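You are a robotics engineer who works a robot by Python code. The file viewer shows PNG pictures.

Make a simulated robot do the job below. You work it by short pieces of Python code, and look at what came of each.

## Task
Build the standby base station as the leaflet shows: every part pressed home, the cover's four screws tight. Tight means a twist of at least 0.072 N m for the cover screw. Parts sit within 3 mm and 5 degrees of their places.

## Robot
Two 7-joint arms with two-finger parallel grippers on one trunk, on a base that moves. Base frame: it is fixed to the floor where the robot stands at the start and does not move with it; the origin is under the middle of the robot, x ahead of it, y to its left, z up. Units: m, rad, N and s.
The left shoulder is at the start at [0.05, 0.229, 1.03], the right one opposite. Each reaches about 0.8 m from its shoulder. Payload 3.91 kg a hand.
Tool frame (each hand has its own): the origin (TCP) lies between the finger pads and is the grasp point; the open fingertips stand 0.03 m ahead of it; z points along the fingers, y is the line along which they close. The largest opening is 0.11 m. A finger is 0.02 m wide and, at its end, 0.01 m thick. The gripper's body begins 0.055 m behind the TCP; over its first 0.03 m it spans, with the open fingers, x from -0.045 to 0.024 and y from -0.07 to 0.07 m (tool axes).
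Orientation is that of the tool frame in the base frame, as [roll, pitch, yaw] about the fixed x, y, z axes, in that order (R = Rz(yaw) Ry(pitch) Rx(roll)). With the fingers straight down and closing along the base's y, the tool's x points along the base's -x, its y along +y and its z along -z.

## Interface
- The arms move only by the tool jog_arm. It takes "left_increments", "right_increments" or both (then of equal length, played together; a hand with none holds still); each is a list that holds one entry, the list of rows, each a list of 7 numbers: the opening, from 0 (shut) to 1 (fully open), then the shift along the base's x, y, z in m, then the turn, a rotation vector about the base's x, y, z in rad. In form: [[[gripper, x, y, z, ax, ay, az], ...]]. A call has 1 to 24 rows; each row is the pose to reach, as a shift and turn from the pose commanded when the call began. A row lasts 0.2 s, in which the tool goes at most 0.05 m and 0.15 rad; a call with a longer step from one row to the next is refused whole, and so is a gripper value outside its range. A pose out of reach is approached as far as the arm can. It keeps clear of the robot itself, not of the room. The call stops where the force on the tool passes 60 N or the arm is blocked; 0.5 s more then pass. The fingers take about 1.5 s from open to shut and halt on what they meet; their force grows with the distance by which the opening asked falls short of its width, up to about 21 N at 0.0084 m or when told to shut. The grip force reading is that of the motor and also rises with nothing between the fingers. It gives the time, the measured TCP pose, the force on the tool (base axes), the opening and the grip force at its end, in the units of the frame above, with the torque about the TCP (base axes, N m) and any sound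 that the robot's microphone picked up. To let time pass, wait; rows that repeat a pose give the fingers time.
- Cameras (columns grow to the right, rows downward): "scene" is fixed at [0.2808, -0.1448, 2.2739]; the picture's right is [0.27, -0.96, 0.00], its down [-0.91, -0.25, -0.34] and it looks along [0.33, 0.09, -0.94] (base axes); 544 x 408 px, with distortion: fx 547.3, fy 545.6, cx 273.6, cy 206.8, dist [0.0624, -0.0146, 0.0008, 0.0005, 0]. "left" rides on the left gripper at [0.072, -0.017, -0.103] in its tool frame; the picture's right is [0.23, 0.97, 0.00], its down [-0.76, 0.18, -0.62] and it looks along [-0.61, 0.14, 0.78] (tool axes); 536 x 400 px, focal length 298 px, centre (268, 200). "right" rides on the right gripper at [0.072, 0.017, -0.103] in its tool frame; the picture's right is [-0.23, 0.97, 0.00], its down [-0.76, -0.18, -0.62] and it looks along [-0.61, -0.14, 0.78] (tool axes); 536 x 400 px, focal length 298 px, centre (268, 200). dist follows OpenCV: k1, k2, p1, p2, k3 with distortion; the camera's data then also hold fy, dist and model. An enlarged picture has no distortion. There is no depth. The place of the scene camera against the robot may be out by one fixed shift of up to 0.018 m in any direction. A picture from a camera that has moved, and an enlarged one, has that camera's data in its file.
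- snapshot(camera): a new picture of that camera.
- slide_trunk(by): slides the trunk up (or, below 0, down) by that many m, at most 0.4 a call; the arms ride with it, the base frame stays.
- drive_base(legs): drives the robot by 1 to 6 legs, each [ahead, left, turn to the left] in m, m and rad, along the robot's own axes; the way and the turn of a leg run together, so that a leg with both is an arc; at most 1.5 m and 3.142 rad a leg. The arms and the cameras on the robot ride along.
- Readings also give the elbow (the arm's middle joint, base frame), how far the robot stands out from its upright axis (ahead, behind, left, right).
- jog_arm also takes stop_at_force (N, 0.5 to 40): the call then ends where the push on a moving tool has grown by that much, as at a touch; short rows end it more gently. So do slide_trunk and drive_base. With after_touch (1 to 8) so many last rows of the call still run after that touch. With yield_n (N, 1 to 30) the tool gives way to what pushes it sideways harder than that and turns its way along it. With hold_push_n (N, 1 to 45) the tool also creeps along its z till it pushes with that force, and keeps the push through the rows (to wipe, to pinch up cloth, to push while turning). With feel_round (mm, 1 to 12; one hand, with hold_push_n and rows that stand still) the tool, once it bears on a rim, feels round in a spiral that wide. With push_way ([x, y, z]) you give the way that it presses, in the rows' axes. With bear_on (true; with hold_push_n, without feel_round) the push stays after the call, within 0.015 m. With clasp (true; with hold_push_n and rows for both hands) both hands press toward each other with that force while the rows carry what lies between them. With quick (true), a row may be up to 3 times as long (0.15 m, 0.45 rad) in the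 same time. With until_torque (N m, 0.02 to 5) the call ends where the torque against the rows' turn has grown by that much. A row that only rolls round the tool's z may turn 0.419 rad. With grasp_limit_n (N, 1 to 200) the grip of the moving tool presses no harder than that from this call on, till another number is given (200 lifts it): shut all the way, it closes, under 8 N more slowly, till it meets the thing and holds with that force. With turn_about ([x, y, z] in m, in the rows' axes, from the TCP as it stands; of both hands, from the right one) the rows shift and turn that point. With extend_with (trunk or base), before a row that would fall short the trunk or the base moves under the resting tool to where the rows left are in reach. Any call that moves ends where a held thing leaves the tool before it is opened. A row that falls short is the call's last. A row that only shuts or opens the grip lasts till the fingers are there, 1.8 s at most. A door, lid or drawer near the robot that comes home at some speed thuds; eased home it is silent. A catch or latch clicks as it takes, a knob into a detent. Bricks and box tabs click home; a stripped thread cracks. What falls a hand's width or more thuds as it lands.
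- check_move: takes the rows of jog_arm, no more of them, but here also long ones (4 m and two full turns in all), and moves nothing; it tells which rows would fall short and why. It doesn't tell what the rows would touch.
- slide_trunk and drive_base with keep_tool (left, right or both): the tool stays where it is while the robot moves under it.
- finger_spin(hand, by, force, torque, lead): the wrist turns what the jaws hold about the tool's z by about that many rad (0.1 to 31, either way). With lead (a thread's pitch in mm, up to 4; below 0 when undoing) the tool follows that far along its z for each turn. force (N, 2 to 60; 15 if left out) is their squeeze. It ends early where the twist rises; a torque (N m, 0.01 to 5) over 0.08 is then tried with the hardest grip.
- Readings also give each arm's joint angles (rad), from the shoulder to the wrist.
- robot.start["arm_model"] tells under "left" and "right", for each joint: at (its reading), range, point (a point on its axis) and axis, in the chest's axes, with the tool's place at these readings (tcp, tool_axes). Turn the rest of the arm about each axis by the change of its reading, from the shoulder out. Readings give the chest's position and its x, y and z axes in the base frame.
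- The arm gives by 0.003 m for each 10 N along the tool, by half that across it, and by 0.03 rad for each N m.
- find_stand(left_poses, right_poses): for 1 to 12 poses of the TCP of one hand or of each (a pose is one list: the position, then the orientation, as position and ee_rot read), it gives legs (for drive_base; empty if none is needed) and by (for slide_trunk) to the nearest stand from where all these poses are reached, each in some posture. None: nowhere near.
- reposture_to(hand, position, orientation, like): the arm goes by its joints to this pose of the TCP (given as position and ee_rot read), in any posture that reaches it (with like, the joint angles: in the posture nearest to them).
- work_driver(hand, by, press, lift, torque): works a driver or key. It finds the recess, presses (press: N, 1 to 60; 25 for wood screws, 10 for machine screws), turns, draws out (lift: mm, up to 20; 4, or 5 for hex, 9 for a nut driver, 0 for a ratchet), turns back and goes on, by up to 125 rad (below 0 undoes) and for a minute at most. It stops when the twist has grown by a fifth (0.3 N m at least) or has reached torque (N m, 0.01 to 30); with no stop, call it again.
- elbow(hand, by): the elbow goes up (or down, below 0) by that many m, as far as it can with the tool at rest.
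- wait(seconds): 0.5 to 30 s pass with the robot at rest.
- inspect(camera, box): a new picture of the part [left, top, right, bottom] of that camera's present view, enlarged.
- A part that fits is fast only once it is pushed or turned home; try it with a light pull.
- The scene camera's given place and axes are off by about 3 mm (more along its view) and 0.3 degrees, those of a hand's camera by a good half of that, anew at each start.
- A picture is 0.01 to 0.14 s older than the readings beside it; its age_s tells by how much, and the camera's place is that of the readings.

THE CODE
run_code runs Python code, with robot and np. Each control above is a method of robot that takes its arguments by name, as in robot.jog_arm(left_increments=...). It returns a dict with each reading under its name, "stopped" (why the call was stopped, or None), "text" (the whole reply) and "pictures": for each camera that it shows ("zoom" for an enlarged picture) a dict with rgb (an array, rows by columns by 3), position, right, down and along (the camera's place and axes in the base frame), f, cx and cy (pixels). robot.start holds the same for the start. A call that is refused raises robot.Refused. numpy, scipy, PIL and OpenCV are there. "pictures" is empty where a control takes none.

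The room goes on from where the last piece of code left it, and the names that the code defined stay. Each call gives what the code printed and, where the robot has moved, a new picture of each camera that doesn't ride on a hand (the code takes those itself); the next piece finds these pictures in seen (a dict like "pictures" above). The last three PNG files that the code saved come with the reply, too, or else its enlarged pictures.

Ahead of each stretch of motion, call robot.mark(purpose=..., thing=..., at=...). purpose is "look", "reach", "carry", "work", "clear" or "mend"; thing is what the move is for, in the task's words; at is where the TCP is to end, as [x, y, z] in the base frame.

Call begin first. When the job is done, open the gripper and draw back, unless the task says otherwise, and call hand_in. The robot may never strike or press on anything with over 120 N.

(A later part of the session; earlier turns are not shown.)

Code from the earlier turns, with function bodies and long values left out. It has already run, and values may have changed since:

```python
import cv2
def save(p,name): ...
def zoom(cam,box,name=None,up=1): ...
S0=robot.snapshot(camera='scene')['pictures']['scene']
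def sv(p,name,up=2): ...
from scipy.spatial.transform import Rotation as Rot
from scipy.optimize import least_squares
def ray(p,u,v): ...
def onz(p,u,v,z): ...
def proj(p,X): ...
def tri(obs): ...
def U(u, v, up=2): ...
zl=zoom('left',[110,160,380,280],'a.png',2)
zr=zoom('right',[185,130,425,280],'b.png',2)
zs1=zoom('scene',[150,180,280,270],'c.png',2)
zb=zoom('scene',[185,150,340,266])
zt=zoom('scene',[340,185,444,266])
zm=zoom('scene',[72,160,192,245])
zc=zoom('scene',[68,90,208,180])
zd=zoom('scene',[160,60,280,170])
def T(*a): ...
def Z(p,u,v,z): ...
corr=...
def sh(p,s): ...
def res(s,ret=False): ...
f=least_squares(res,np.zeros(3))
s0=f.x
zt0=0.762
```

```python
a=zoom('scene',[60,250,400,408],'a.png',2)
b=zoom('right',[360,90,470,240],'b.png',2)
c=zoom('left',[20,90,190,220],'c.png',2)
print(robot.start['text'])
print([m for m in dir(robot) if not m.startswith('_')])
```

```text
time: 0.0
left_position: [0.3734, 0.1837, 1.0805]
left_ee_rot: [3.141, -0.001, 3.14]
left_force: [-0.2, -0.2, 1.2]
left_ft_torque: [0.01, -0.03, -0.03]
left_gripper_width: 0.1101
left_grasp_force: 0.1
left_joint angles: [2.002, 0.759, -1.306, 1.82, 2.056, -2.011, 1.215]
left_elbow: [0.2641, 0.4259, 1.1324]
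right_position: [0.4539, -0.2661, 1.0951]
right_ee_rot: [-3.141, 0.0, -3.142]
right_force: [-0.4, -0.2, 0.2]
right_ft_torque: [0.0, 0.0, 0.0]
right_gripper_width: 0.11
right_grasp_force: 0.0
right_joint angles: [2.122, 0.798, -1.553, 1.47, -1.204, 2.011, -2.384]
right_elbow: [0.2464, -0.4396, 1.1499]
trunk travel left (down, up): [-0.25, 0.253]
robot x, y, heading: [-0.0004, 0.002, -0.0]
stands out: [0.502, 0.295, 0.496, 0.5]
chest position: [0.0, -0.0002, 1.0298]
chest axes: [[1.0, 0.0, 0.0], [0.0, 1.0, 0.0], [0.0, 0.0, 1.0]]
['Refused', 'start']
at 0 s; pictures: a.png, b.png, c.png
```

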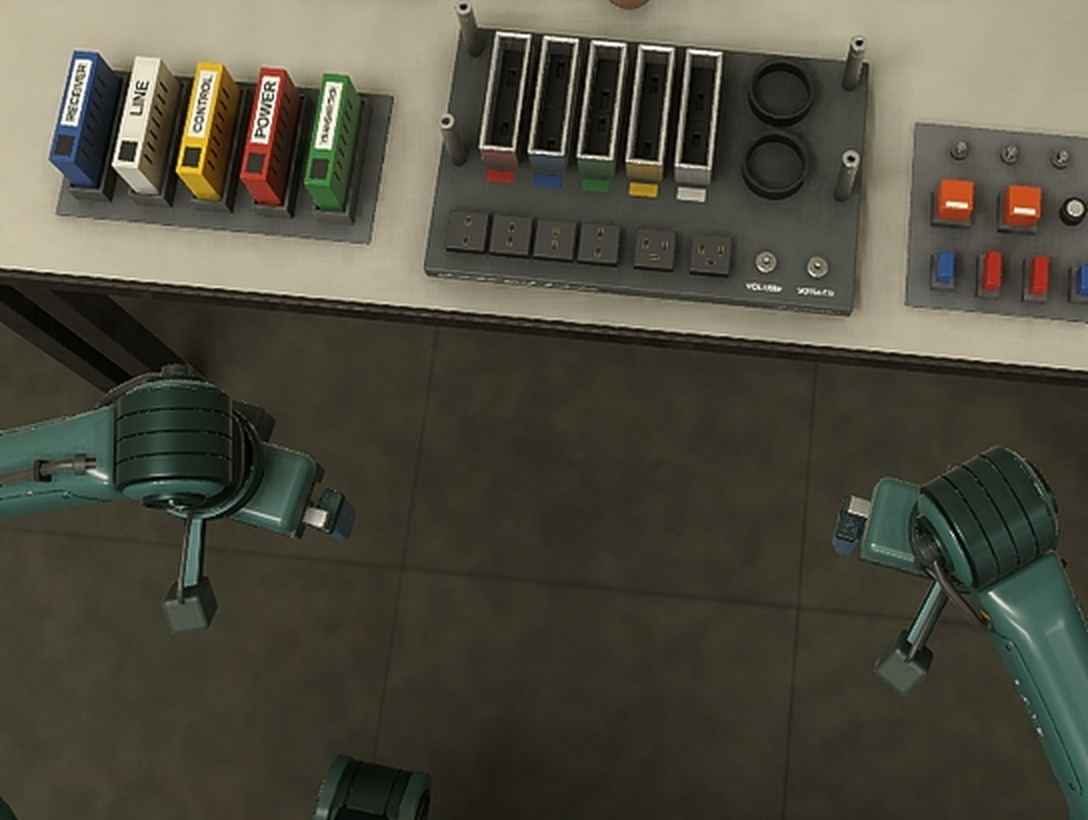

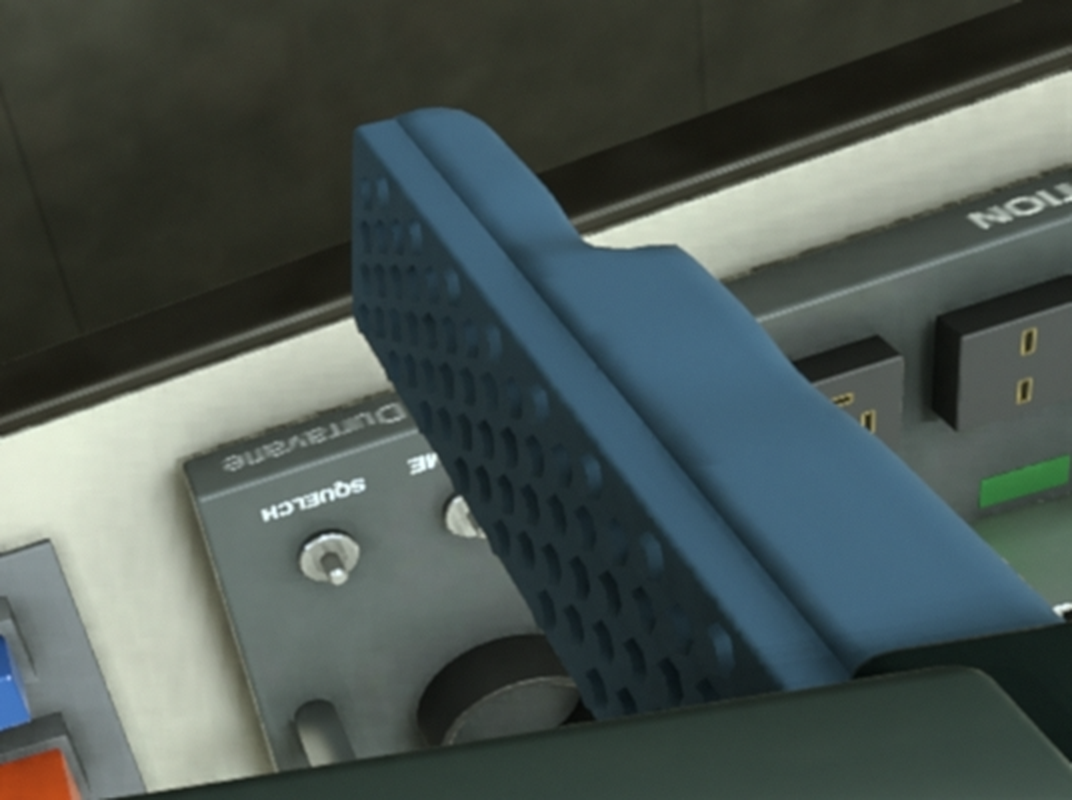

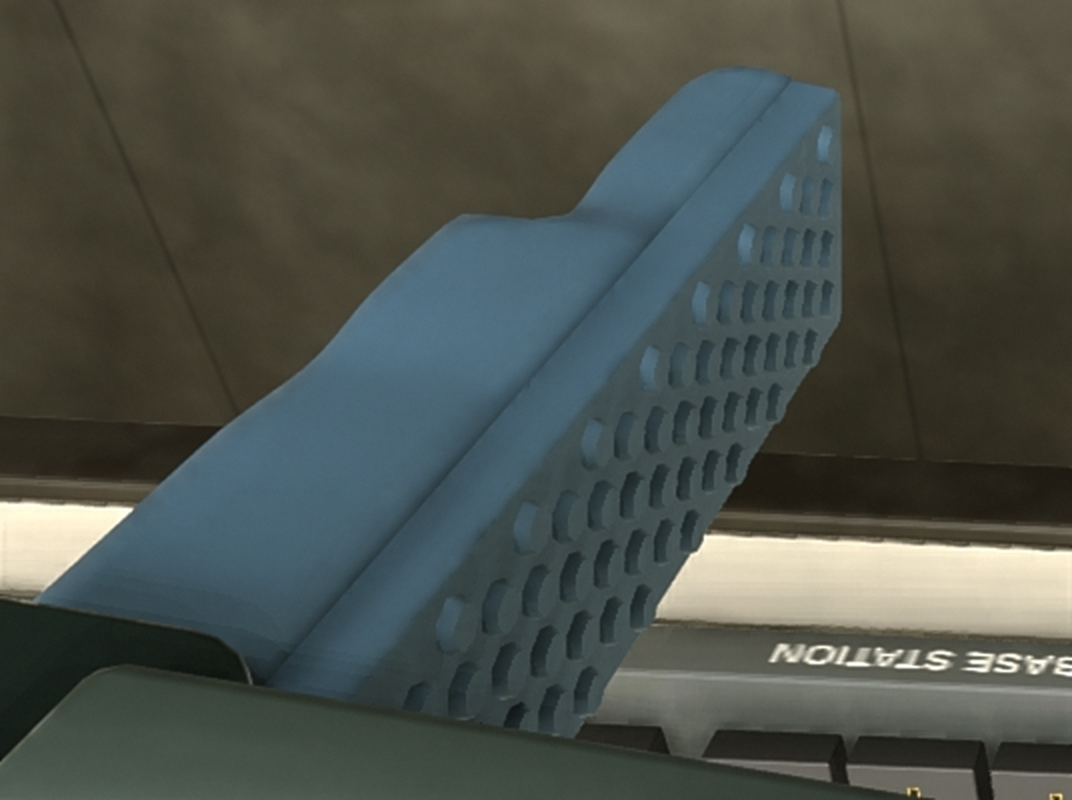

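```python
for z in (0.1,0.2,0.3,1.2,1.4): print(z,Z(a,372,760,z),Z(a,320,800,z),Z(a,430,800,z))
AM=robot.start['arm_model']
def fk(h,q,full=False):
    m=AM[h];R=np.eye(3);t=np.zeros(3);pts=[];axs=[]
    for i in range(7):
        p=R@np.array(m['point'][i])+t;ax=R@np.array(m['axis'][i]);ax/=np.linalg.norm(ax)
        pts.append(p);axs.append(ax)
        Ri=Rot.from_rotvec(ax*(q[i]-m['at'][i])).as_matrix()
        R=Ri@R;t=Ri@(t-p)+p
    P=R@np.array(m['tcp'])+t;Rt=R@np.array(m['tool_axes']).T
    return (P,Rt,np.array(pts),np.array(axs)) if full else (P,Rt)
def ik(h,P,R,q0=None,margin=0.05):
    m=AM[h];rg=np.array(m['range']);q0=np.clip(np.array(m['at']) if q0 is None else q0,rg[:,0]+margin+1e-3,rg[:,1]-margin-1e-3)
    def r(q):
        p,Rt=fk(h,q);return np.r_[(p-P)*10,Rot.from_matrix(Rt@R.T).as_rotvec()*2,(q-q0)*0.002]
    s=least_squares(r,q0,bounds=(rg[:,0]+margin,rg[:,1]-margin),max_nfev=60)
    return s.x,np.linalg.norm(s.fun[:6])
RD=Rot.from_euler('xyz',[np.pi,0,np.pi]).as_matrix()
P,Rt,pts,axs=fk('left',AM['left']['at'],True)
print(np.linalg.norm(pts[3]-pts[1]),np.linalg.norm(pts[5]-pts[3]),np.linalg.norm(P-pts[5]))
for dz in (-0.1,-0.2,-0.3,-0.35):
    print('dz',dz)
    for y in (0.5,0.35,0.2,0.05,-0.1,-0.2):
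        print(y,' '.join(('%5.2f'%x if ik('left',np.array([x,y,dz]),RD)[1]<0.01 else '  -  ') for x in np.arange(0.2,0.72,0.05)))
```

```text
0.1 [0.2201 0.214  0.1   ] [0.1627 0.2578 0.1   ] [0.1964 0.1351 0.1   ]
0.2 [0.2229 0.1975 0.2   ] [0.1681 0.2393 0.2   ] [0.2003 0.1222 0.2   ]
0.3 [0.2257 0.1809 0.3   ] [0.1735 0.2208 0.3   ] [0.2042 0.1094 0.3   ]
1.2 [0.2508 0.0324 1.2   ] [0.2224 0.0541 1.2   ] [ 0.2391 -0.0065  1.2   ]
1.4 [ 0.2564 -0.0006  1.4   ] [0.2333 0.0171 1.4   ] [ 0.2469 -0.0323  1.4   ]
0.3106421252824542 0.3006621692198737 0.19000005263157166
dz -0.1
0.5  0.20  0.25  0.30  0.35  0.40  0.45  0.50  0.55   -     -     -  
0.35   -    0.25  0.30  0.35  0.40  0.45  0.50  0.55  0.60   -     -  
0.2   -     -    0.30  0.35  0.40  0.45  0.50  0.55  0.60  0.65   -  
0.05  0.20  0.25  0.30  0.35  0.40  0.45  0.50  0.55  0.60   -     -  
-0.1  0.20  0.25  0.30  0.35  0.40  0.45  0.50   -     -     -     -  
-0.2   -     -     -     -     -     -     -     -     -     -     -  
dz -0.2
0.5  0.20  0.25  0.30  0.35  0.40  0.45  0.50  0.55   -     -     -  
0.35   -     -    0.30  0.35  0.40  0.45  0.50  0.55  0.60  0.65   -  
0.2   -     -    0.30  0.35  0.40  0.45  0.50  0.55  0.60  0.65   -  
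0.05   -    0.25  0.30  0.35  0.40  0.45  0.50  0.55  0.60   -     -  
-0.1  0.20  0.25  0.30  0.35  0.40  0.45  0.50  0.55   -     -     -  
-0.2   -     -     -     -     -     -     -     -     -     -     -  
dz -0.3
0.5  0.20  0.25  0.30  0.35  0.40  0.45  0.50  0.55   -     -     -  
0.35   -    0.25  0.30  0.35  0.40  0.45  0.50  0.55  0.60   -     -  
0.2   -     -    0.30  0.35  0.40  0.45  0.50  0.55  0.60  0.65   -  
0.05  0.20  0.25  0.30  0.35  0.40  0.45  0.50  0.55  0.60   -     -  
-0.1  0.20  0.25  0.30  0.35  0.40  0.45  0.50   -     -     -     -  
-0.2   -     -     -     -     -     -     -     -     -     -     -  
dz -0.35
0.5  0.20  0.25  0.30  0.35  0.40  0.45  0.50  0.55   -     -     -  
0.35  0.20  0.25  0.30  0.35  0.40  0.45  0.50  0.55  0.60   -     -  
0.2   -    0.25  0.30  0.35  0.40  0.45  0.50  0.55  0.60   -     -  
0.05  0.20  0.25  0.30  0.35  0.40  0.45  0.50  0.55  0.60   -     -  
-0.1  0.20  0.25  0.30  0.35  0.40  0.45  0.50   -     -     -     -  
-0.2   -     -     -     -     -     -     -     -     -     -     -
at 0 s; pictures: none, as the robot has not moved
```

```python
print(proj(S0,[[0.22,0,0.75],[0.2,0,0.75],[0.22,-0.1,0.75],[0.18,0.1,.75]]))
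st=robot.start
def chk(h,pts,rv=(0,0,0)):
    p0=np.array(st[h+'_position'])
    rows=[[0.4,*(np.array(p)-p0),*rv] for p in pts]
    r=robot.check_move(**{h+'_increments':[rows]})
    return r['text']
for ah in (0.30,0.27,0.24):
    print(ah,'R',chk('right',[(ah+.01,-0.29,0.92),(ah+.01,-0.29,0.83),(ah+.01,-0.29,0.90),(ah,0.14,0.90),(ah,0.14,0.83),(ah,0.14,0.9),(ah,-0.05,0.9),(ah,-0.05,0.83),(ah,-0.17,0.83)]))
    print(ah,'L',chk('left',[(ah+.06,0.27,0.95),(ah+.06,0.27,0.87),(ah+.06,0.27,0.96),(ah+.12,0.1,0.96),(ah+.12,-0.07,0.96),(ah+.12,-0.07,0.87)]))
```

```text
[[213.2426 415.6538]
 [210.8538 423.8231]
 [250.4813 426.7792]
 [171.2838 421.004 ]]
0.3 R every row is in reach
0.3 L every row is in reach
0.27 R every row is in reach
0.27 L every row is in reach
0.24 R right hand would fall short: row 2, 3, 4, 5, 6, 7, 8, 9 (row 2: joint 4 at its end (1 is at the shoulder); short by 0.09 m and 0.0 rad; the last pose is in reach with the trunk moved by 0.1 m; with extend_with the robot looks for a place from which the rows are in reach)
0.24 L every row is in reach
at 0 s; pictures: scene
```

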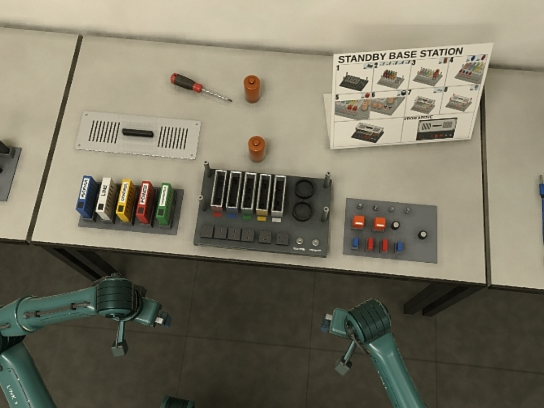

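```python
import pickle,time
PICS={}
for n,box in dict(sb1=[190,155,280,223],sb2=[250,160,340,228],sb3=[188,195,278,263],sb4=[248,198,338,266],st1=[342,192,432,260],
   sm1=[72,166,162,234],sm2=[105,168,195,236],sc1=[70,100,160,168],sc2=[120,102,210,170],sd1=[162,55,252,123],sd2=[210,62,300,130],sd3=[210,115,300,183]).items():
    PICS[n]=zoom('scene',box)
PICS.update(zl=zl,zr=zr,zs1=zs1,zb=zb,zt=zt,zm=zm,zc=zc,zd=zd,S0=S0)
for n,(cam,box) in dict(lf1=('left',[95,90,185,200]),lf2=('left',[340,140,430,260]),rf1=('right',[110,150,200,270]),rf2=('right',[360,95,450,215])).items():
    PICS[n]=zoom(cam,box)
print(chk('right',[(0.3,-0.1,0.8),(0.26,0,0.7),(0.24,0,0.65),(0.21,0,0.65)]))
PSI=np.radians(10)
Rz=lambda t:Rot.from_euler('z',t).as_matrix()
RT=Rz(PSI)
def W(a,b,z): return RT@np.array([a,b,z],float)
def AB(P): return np.asarray(P,float)@RT
robot.mark(purpose='reach',thing='the work table with the base station',at=[0.60,0.25,1.08])
r=robot.drive_base(legs=[[0.25,-0.075,PSI]])
print(r['text'])
PICS['L1']=robot.snapshot(camera='left')['pictures']['left'];PICS['R1']=robot.snapshot(camera='right')['pictures']['right']
sv(PICS['L1'],'a.png');sv(PICS['R1'],'b.png')
```

```text
every row is in reach
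time: 2.1
left_position: [0.5902, 0.193, 1.0806]
left_ee_rot: [3.141, -0.001, -2.967]
left_force: [-0.4, 0.1, -0.5]
left_ft_torque: [0.01, 0.02, 0.0]
left_gripper_width: 0.1101
left_grasp_force: 0.0
left_joint angles: [2.002, 0.759, -1.306, 1.82, 2.056, -2.011, 1.216]
left_elbow: [0.4364, 0.415, 1.134]
right_position: [0.7459, -0.2368, 1.0964]
right_ee_rot: [-3.141, -0.001, -2.968]
right_force: [1.0, 0.5, 0.8]
right_ft_torque: [0.0, 0.01, -0.02]
right_gripper_width: 0.11
right_grasp_force: 0.1
right_joint angles: [2.122, 0.798, -1.553, 1.47, -1.204, 2.011, -2.384]
right_elbow: [0.5712, -0.4396, 1.153]
trunk travel left (down, up): [-0.25, 0.253]
robot x, y, heading: [0.2516, -0.052, 0.175]
stands out: [0.503, 0.295, 0.496, 0.5]
chest position: [0.2534, -0.053, 1.0306]
chest axes: [[0.9849, 0.1732, -0.0004], [-0.1732, 0.9849, 0.0], [0.0004, 0.0001, 1.0]]
at 2 s; pictures: scene, a.png, b.png
```

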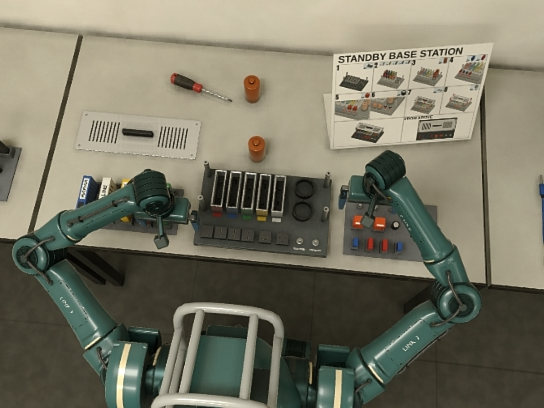

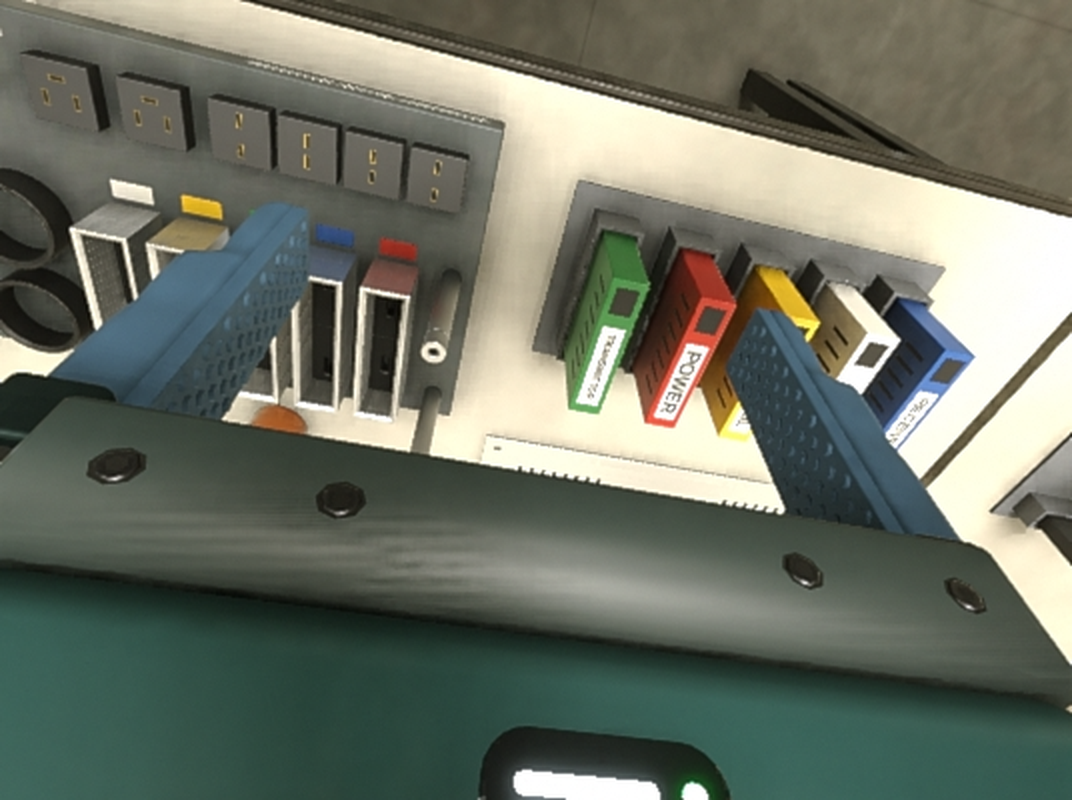

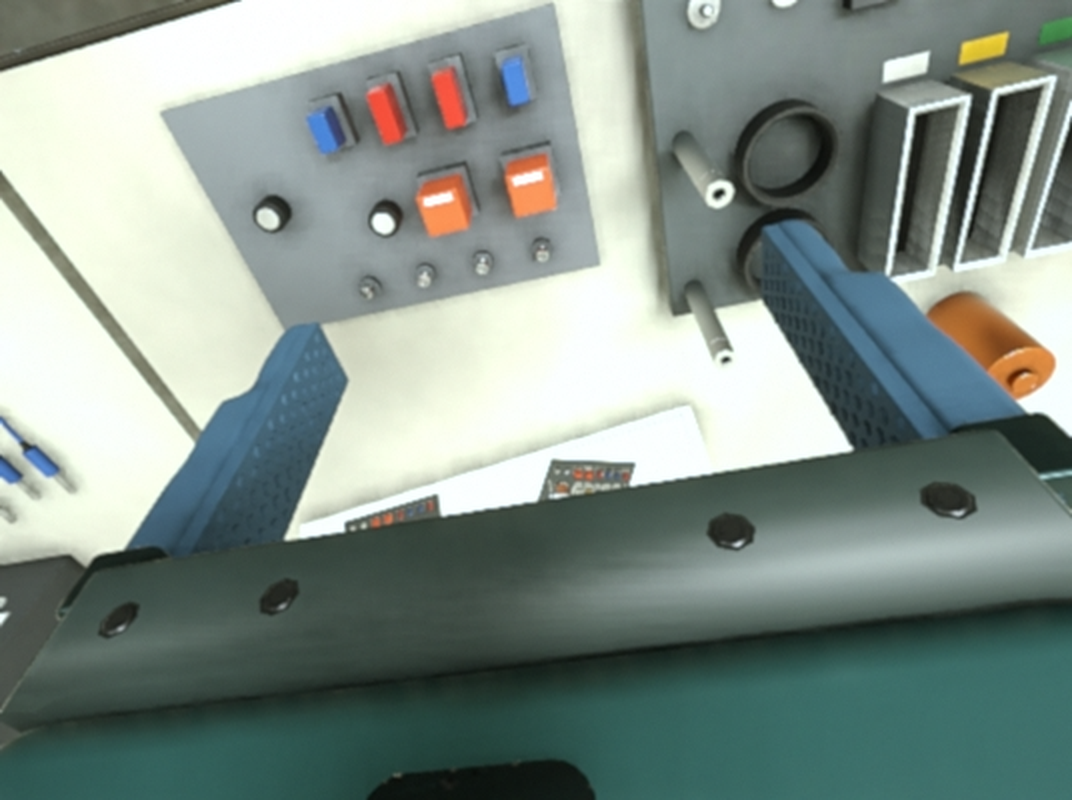

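```python
PICS['l1a']=zoom('left',[0,5,140,110]);PICS['l1b']=zoom('left',[135,45,265,142]);PICS['l1c']=zoom('left',[125,110,265,215])
PICS['l1d']=zoom('left',[255,85,425,225]);PICS['l1e']=zoom('left',[360,110,500,230]);PICS['l1f']=zoom('left',[0,80,140,185])
PICS['r1a']=zoom('right',[140,0,310,160]);PICS['r1b']=zoom('right',[70,30,240,170]);PICS['r1c']=zoom('right',[310,0,536,200])
sv(PICS['l1b'],'a.png');sv(PICS['l1c'],'b.png');sv(PICS['l1d'],'c.png')
```

```text
at 2 s; pictures: a.png, b.png, c.png
```

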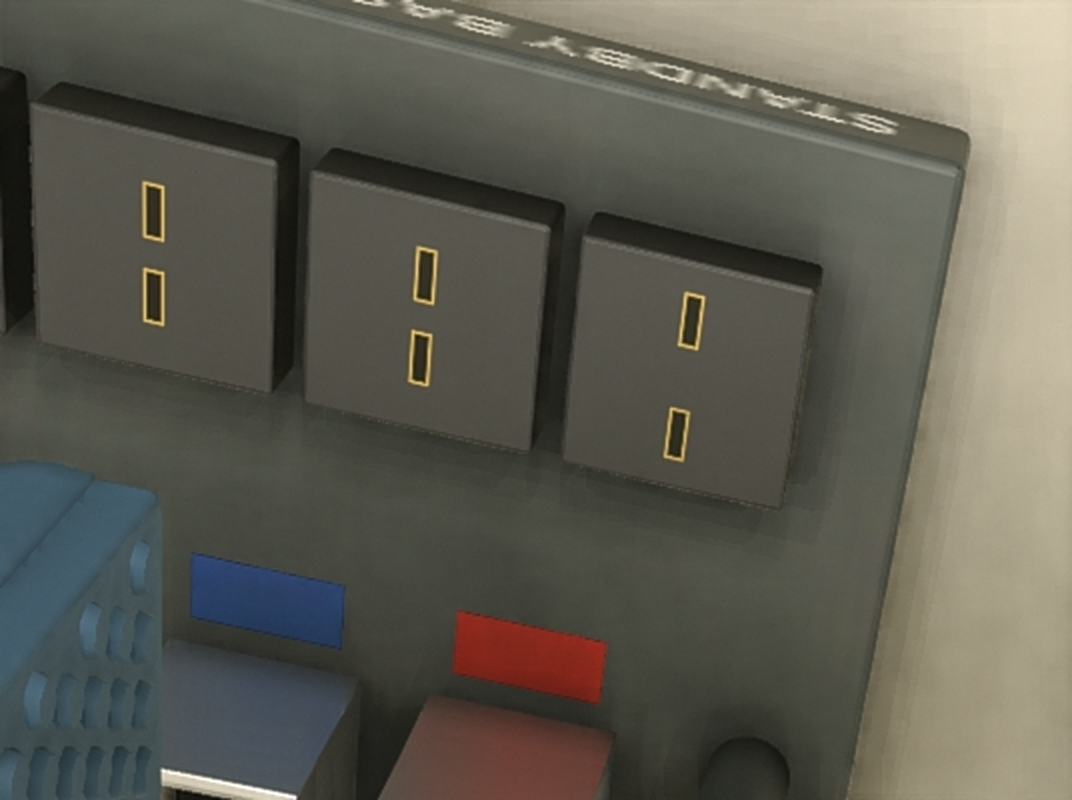

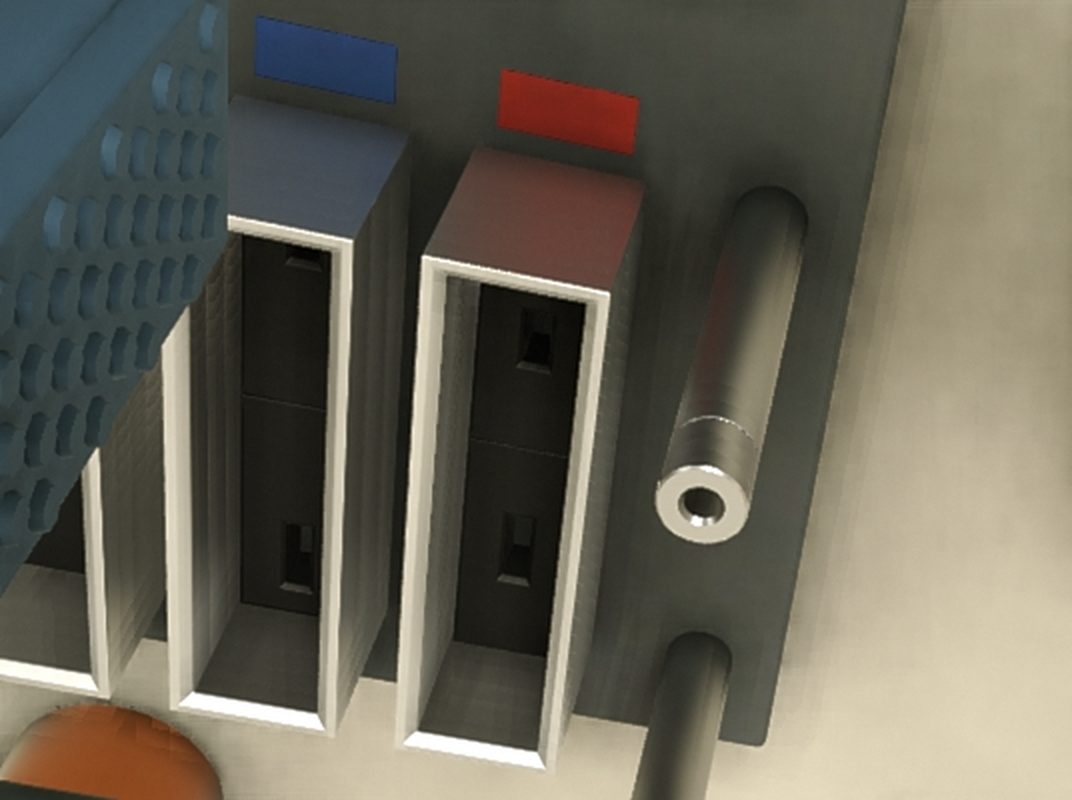

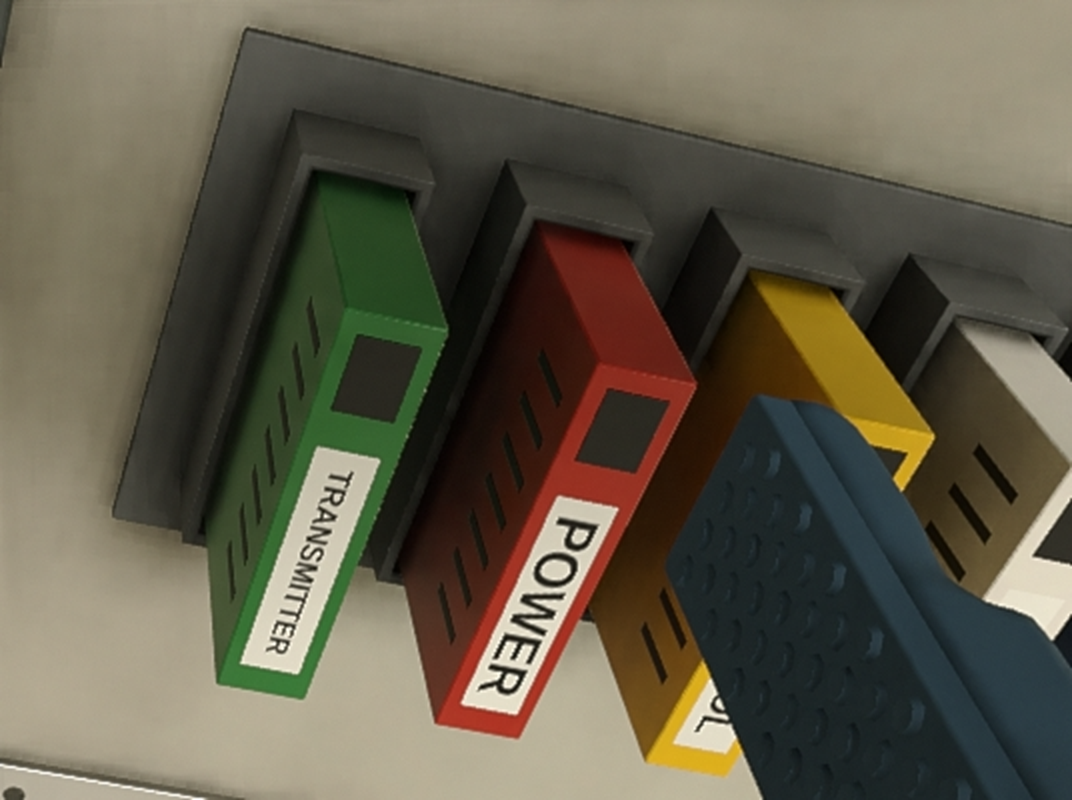

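```python
sv(PICS['l1a'],'a.png');sv(PICS['r1a'],'b.png');sv(PICS['r1c'],'c.png')
```

```text
at 2 s; pictures: a.png, b.png, c.png
```

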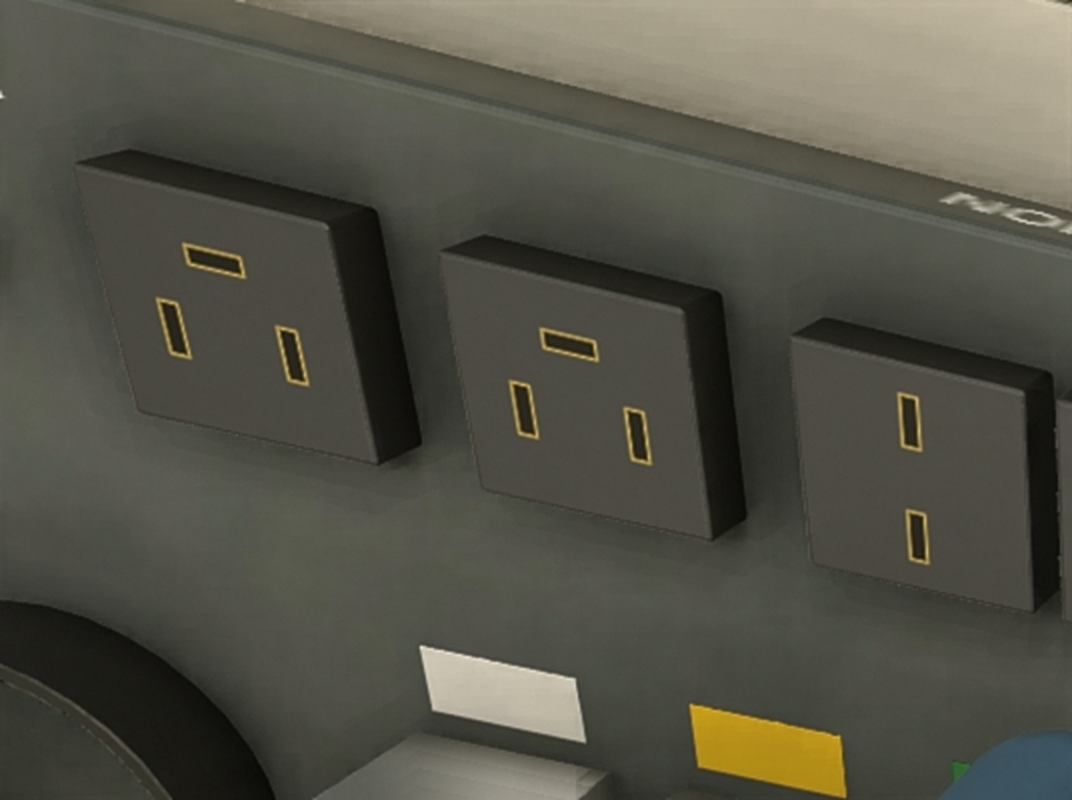

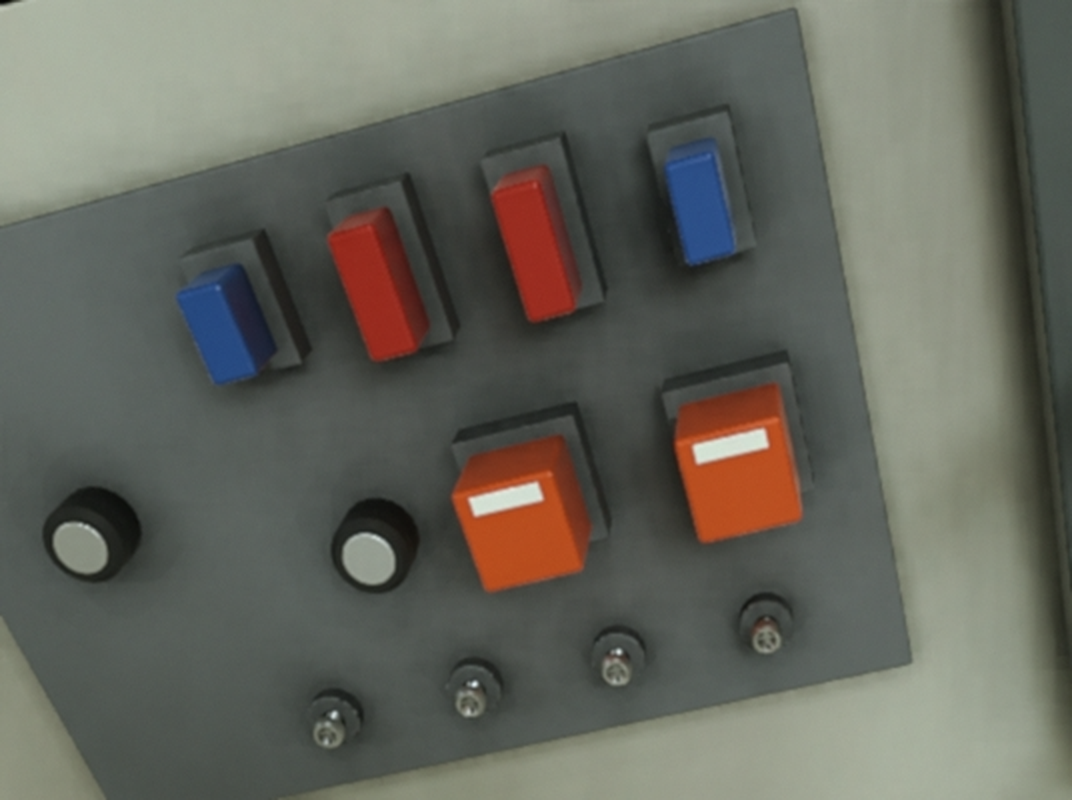

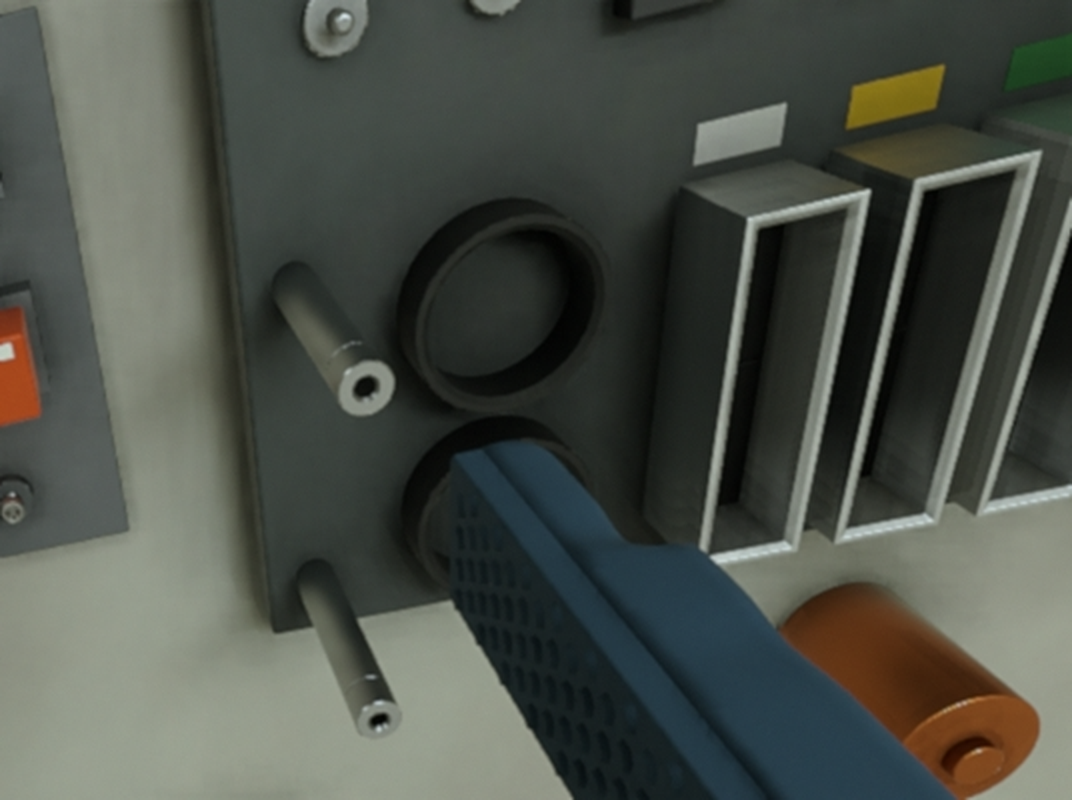

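```python
from scipy.sparse import lil_matrix
import scipy.ndimage as ndi
def U(u,v,up=2): return (u+.3)/up,(v+.3)/up
def camof(p):
    if p['position'][2]>2: return 'scene'
    return p.get('cam')
for n in PICS:
    p=PICS[n]
    p['cam']='scene' if p['position'][2]>2 else ('left' if n[0] in 'lL' or n=='zl' else 'right')
def vkey(p): return (p['cam'],)+tuple(np.round(p['position'],4))+tuple(np.round(p['along'],4))
CAL={c:np.zeros(6) for c in ('scene','left','right')}; VIEW={}
def Rc_of(p):
    M=np.array([p['right'],p['down'],p['along']]).T
    u,s,vt=np.linalg.svd(M);return u@vt
def cor(p,cal=None,dv=None,useview=True):
    cal=CAL[p['cam']] if cal is None else cal
    if dv is None: dv=VIEW.get(vkey(p),np.zeros(6)) if useview else np.zeros(6)
    R=Rc_of(p);pos=np.array(p['position'])+R@cal[:3]+dv[:3]
    R2=Rot.from_rotvec(dv[3:]).as_matrix()@R@Rot.from_rotvec(cal[3:]).as_matrix()
    q=dict(p);q.update(position=pos,right=R2[:,0],down=R2[:,1],along=R2[:,2]);return q
OBS=[]  # (pic name, point name, u, v, sigma px)
def click(pn,sig=1.0,**k):
    global OBS
    OBS=[o for o in OBS if not(o[0]==pn and o[1] in k)]
    for n,(u,v) in k.items(): OBS.append((pn,n,*U(u,v),sig))
click('zb',0.7,pFL=(144,86),pNL=(106,334),pFR=(1007,163),pNR=(989,417),f1n=(150,593),f1f=(155,552),f2n=(246,597),f2f=(250,567),f3n=(343,606),f3f=(346,576),f4n=(438,621),f4f=(443,579),
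 r1l=(542,602),r1r=(584,607),r1n=(561,631),r2l=(665,614),r2r=(706,618),r2n=(682,643),t1=(224,455),t2=(328,465),t3=(433,475),t4=(537,485),t5=(642,495),
 s1nl=(179,393),s1nr=(260,400),s1fl=(217,139),s1fr=(293,146),s2nl=(286,403),s2fl=(321,148),s2fr=(397,155),s5nl=(608,433),s5nr=(686,441) if 0 else (607,433),k2=(918,646),k1=(806,636))
OBS=[o for o in OBS if o[1] not in('s5nl','s5nr')]
click('zb',0.9,s5nl=(606,428),s5nr=(686,436),s5fl=(633,177),s5fr=(710,184),s4nl=(500,421),s4nr=(580,429),s4fl=(528,167),s4fr=(606,175))
# note: picture-left is +b ("l")
click('l1b',0.7,f1n=(691,321),f1f=(677,434),f2n=(426,276),f2f=(420,358),f3n=(153,211),f3f=(153,297),t1=(530,657),t2=(267,601))
click('l1c',0.8,t1=(568,111),t2=(326,59),pNL=(703,504),s1nl=(611,292),s1nr=(422,255),s1fl=(553,771),s1fr=(396,747),s2nl=(355,239),s2fl=(334,735),s2fr=(170,709))
click('l1a',0.7,f4n=(909,422),f4f=(917,537),r1l=(637,436),r1r=(523,410),r1n=(569,345),r2l=(292,356),r2r=(174,328),r2n=(214,260),t5=(502,694),t4=(768,751))
click('r1c',0.8,pNR=(366,387),pFR=(378,718),t5=(740,134),t4=(895,97),k2=(341,21),s5nr=(748,217),s5nl=(871,190),s5fr=(699,566),s5fl=(797,549),s4nr=(916,179),s4nl=(1042,151),s4fr=(834,543),s4fl=(937,523))
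click('zl',1.0,f1n=(408,402),f2n=(317,402),rkNR=(621,352))
click('zr',1.0,trNL=(620,339),trNR=(50,524),k2=(861,368),fA=(581,473),fB=(487,503),fC=(395,531),fD=(302,558))
click('l1d',0.8,rkNR=(247,29),rkFR=(113,516),gnr=(347,310),gnl=(448,329),gfr=(217,684),gfl=(304,699),rnr=(599,365),rnl=(696,383),rfr=(436,724),rfl=(519,738),ynl=(935,434),yfr=(646,762),gq=(376,379),rq=(623,431))
click('zm',0.8,rkNR=(946,710),rkFR=(1013,290),gnr=(833,545),gnl=(759,538),gfr=(885,231),gfl=(816,226),rnr=(649,529),rnl=(577,522),rfr=(706,215),rfl=(637,210),ynl=(395,506),yfr=(527,199),gq=(802,498),rq=(620,481))
click('zt',0.8,trNL=(53,702),trNR=(997,790),trFL=(86,129),fA=(185,571),fB=(332,584),fC=(479,598),fD=(627,611),eA=(215,387),eB=(428,406),kA=(587,398),kB=(859,495),wA=(229,203),wB=(388,218),wC=(548,233),wD=(708,247))
click('r1a',0.8,trNL=(796,9),trFL=(911,662),fA=(700,208),fB=(533,250),fC=(372,295),fD=(217,335),eA=(730,446),eB=(506,499),kA=(369,559),kB=(80,548),wA=(766,638),wB=(616,671),wC=(470,703),wD=(328,735))
PT={}
SAMEZ=[['pFL','pNL','pFR','pNR'],['f1n','f1f','f2n','f2f','f3n','f3f','f4n','f4f','r1l','r1r','r1n','r2l','r2r','r2n'],['t1','t2','t3','t4','t5'],
 ['s%d%s'%(i,c) for i in range(1,6) for c in ('nl','nr','fl','fr')],['gnr','gnl','gfr','gfl','rnr','rnl','rfr','rfl','ynl','yfr','gq','rq'],['rkNR','rkFR','trNL','trNR','trFL'],['k1','k2'],['wA','wB','wC','wD'],['eA','eB'],['kA','kB']]
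EXTRA=[]
def BA(verbose=True):
    names=sorted({o[1] for o in OBS});ni={n:i for i,n in enumerate(names)}
    keys=sorted({vkey(PICS[o[0]]) for o in OBS if PICS[o[0]]['cam']!='scene'});ki={k:i for i,k in enumerate(keys)}
    cams=['scene','left','right']
    X0=[]
    for n in names:
        if n not in PT:
            ob=[o for o in OBS if o[1]==n]
            if len({vkey(PICS[o[0]]) for o in ob})>1: PT[n]=tri([(cor(PICS[o[0]]),o[2],o[3]) for o in ob])[0]
            else: PT[n]=onz(cor(PICS[ob[0][0]]),ob[0][2],ob[0][3],0.83)
        X0.append(PT[n])
    x0=np.r_[np.concatenate([CAL[c] for c in cams]),np.concatenate([VIEW.get(k,np.zeros(6)) for k in keys]),np.ravel(X0)]
    byp={}
    for o in OBS: byp.setdefault(o[0],[]).append(o)
    byp={k:(np.array([ni[o[1]] for o in v]),np.array([o[2:4] for o in v]),np.array([o[4] for o in v]),[o[1] for o in v]) for k,v in byp.items()}
    pc=np.r_[[.012]*3,[.005]*3,[.002]*3,[.003]*3,[.002]*3,[.003]*3];pv=np.tile(np.r_[[.0004]*3,[.0007]*3],len(keys))
    gs=[[ni[n] for n in g if n in ni] for g in SAMEZ];gs=[g for g in gs if len(g)>1]
    def f(x,det=False):
        cal=x[:18].reshape(3,6);dv=x[18:18+6*len(keys)].reshape(-1,6);X=x[18+6*len(keys):].reshape(-1,3);out=[];d={}
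        for pn,(idx,uv,sg,nm) in byp.items():
            p=PICS[pn];q=cor(p,cal[cams.index(p['cam'])],np.zeros(6) if p['cam']=='scene' else dv[ki[vkey(p)]])
            e=(proj(q,X[idx])-uv)/sg[:,None];out.append(e.ravel());d[pn]=dict(zip(nm,e))
        if det: return d
        out+=[x[:18]/pc,dv.ravel()/pv,(X[:,2]-0.82)/0.5]
        for g in gs: out.append((X[g,2]-X[g,2].mean())/0.00015)
        for e in EXTRA: out.append(np.atleast_1d(e(lambda n:X[ni[n]],dict(zip(cams,cal)))))
        return np.concatenate(out)
    s=least_squares(f,x0,x_scale=1e-3,loss='soft_l1',f_scale=2.0,max_nfev=25)
    x=s.x
    for i,c in enumerate(cams): CAL[c]=x[6*i:6*i+6].copy()
    for k,i in ki.items(): VIEW[k]=x[18+6*i:24+6*i].copy()
    for n,i in ni.items(): PT[n]=x[18+6*len(keys)+3*i:][:3].copy()
    cov=np.linalg.inv(s.jac.T@s.jac);sd=np.sqrt(np.diag(cov))
    if verbose:
        print('rms',np.sqrt(np.mean(s.fun**2)))
        for i,c in enumerate(cams): print(c,np.round(CAL[c]*1000,1),'sd',np.round(sd[6*i:6*i+6]*1000,1))
        for pn,d in f(x,True).items():
            bad={n:np.round(e,1).tolist() for n,e in d.items() if np.abs(e).max()>2.5}
            if bad: print(pn,bad)
def show(names):
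    for n in names: print(n,np.round(AB(PT[n])*1000,1),end='; ')
    print()
t=time.time();BA();print(time.time()-t)
for g in SAMEZ: show([n for n in g if n in PT])
show(['fA','fB','fC','fD'])
```

```text
rms 8.412697976994307
scene [ 0.8  4.4 -5.6  0.1 -1.3  2.7] sd [5.3 5.2 5.8 3.2 3.3 2.7]
left [  2.7   1.5  14.4  -2.   -7.9 -10.6] sd [2.1 1.8 5.3 2.6 3.  3.5]
right [-2.5  0.4  9.2  0.4  0.4  6.7] sd [2.2 1.7 5.3 2.4 2.6 2.9]
zb {'pFL': [-0.0, -16.4], 'pNL': [4.0, -0.2], 'pFR': [-3.2, -1.9], 'pNR': [-4.2, -0.1], 'f1f': [1.2, 2.9], 't1': [0.6, 3.3], 's1nl': [0.2, 3.2], 's1fl': [-0.8, 3.6], 's2fl': [-1.0, 2.7], 'k2': [7.1, -0.6]}
l1c {'s1fl': [-0.7, 3.0]}
zr {'trNL': [-0.2, -9.7], 'trNR': [-1.0, -5.6]}
l1d {'rkNR': [0.7, 3.2], 'rkFR': [1.7, 3.1], 'gfr': [3.1, -4.7], 'gfl': [1.8, -9.1], 'rfr': [0.2, -7.1], 'rfl': [-0.7, -9.0], 'ynl': [-9.9, -0.7], 'yfr': [-1.5, -8.7]}
zm {'rkNR': [4.9, 2.9], 'rkFR': [2.8, 1.6], 'gfr': [3.6, -9.3], 'gfl': [1.9, -4.7], 'rnl': [-3.1, 0.2], 'rfr': [0.0, -5.0], 'rfl': [-1.4, -3.4], 'yfr': [-3.1, -2.2], 'gq': [2.7, -2.6]}
zt {'eA': [9.0, -0.3], 'eB': [-2.7, -1.3], 'wA': [-1.3, -2.6], 'wB': [2.8, -3.0], 'wC': [4.0, -0.8], 'wD': [2.6, -0.6]}
r1a {'eA': [1.8, -5.3], 'eB': [-8.0, 1.4], 'wA': [-2.9, -1.6], 'wC': [6.5, -5.4], 'wD': [14.4, -7.8]}
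16.729541063308716
pFL [878.5  60.5 877.3]; pNL [762.2  57.6 877.4]; pFR [ 867.6 -284.2  876.7]; pNR [ 758.4 -282.9  878.1]; 
f1n [677.6  38.6 808.8]; f1f [694.6  38.7 808.8]; f2n [680.2   0.5 808.8]; f2f [692.3   0.4 808.8]; f3n [680.3 -38.  808.8]; f3f [692.6 -38.  808.8]; f4n [678.  -76.5 808.8]; f4f [695.3 -76.5 808.8]; r1l [ 689.8 -117.1  808.8]; r1r [ 690.  -133.5  808.8]; r1n [ 678.8 -125.2  808.8]; r2l [ 690.1 -166.   808.8]; r2r [ 690.1 -182.3  808.8]; r2n [ 678.8 -174.   808.8]; 
t1 [741.8  18.5 796.4]; t2 [742.6 -24.1 795.7]; t3 [743.3 -66.7 795.1]; t4 [ 743.2 -109.6  795.7]; t5 [ 743.2 -152.4  795.7]; 
s1nl [753.   34.3 835.8]; s1nr [753.4   2.8 836.1]; s1fl [863.8  33.8 836. ]; s1fr [864.3   3.1 836. ]; s2nl [753.1  -8.1 836. ]; s2fl [864.1  -8.8 836. ]; s2fr [864.9 -40.1 836. ]; s4nl [754.  -93.9 836.1]; s4nr [ 753.5 -125.3  836.1]; s4fl [864.5 -94.6 836. ]; s4fr [ 864.1 -126.1  836.1]; s5nl [ 753.8 -136.4  836.1]; s5nr [ 753.2 -168.2  836.1]; s5fl [ 863.8 -137.4  836.1]; s5fr [ 862.9 -168.3  836.1]; 
gnr [711.5 159.1 831.3]; gnl [710.7 182.  831.2]; gfr [819.4 159.2 831.2]; gfl [816.6 181.4 831.2]; rnr [710.9 217.3 831.2]; rnl [710.5 240.4 831. ]; rfr [816.8 216.9 832.1]; rfl [816.1 239.6 831. ]; ynl [710.1 296.4 831. ]; yfr [815.8 275.1 831.2]; gq [726.  170.6 831.2]; rq [725.5 229.3 831.2]; 
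rkNR [679.5 129.2 764.4]; rkFR [823.  130.3 764.4]; trNL [ 667.1 -348.5  763.7]; trNR [ 666.2 -613.4  765.2]; trFL [ 841.1 -349.8  764.4]; 
k1 [ 681.9 -222.6  818.8]; k2 [ 682.7 -270.8  818.7]; 
wA [ 834.9 -395.9  734.1]; wB [ 834.7 -445.   734.2]; wC [ 833.3 -493.   734.1]; wD [ 833.1 -539.7  733.9]; 
eA [ 715.9 -375.4  909.4]; eB [ 728.5 -432.2  872. ]; 
kA [ 762.1 -492.   789.9]; kB [ 740.8 -569.2  788.6]; 
fA [ 693.6 -378.1  815.2]; fB [ 692.9 -417.8  816.3]; fC [ 693.4 -458.   814.8]; fD [ 693.6 -498.4  813.4];
at 2 s; pictures: none, as the robot has not moved
```

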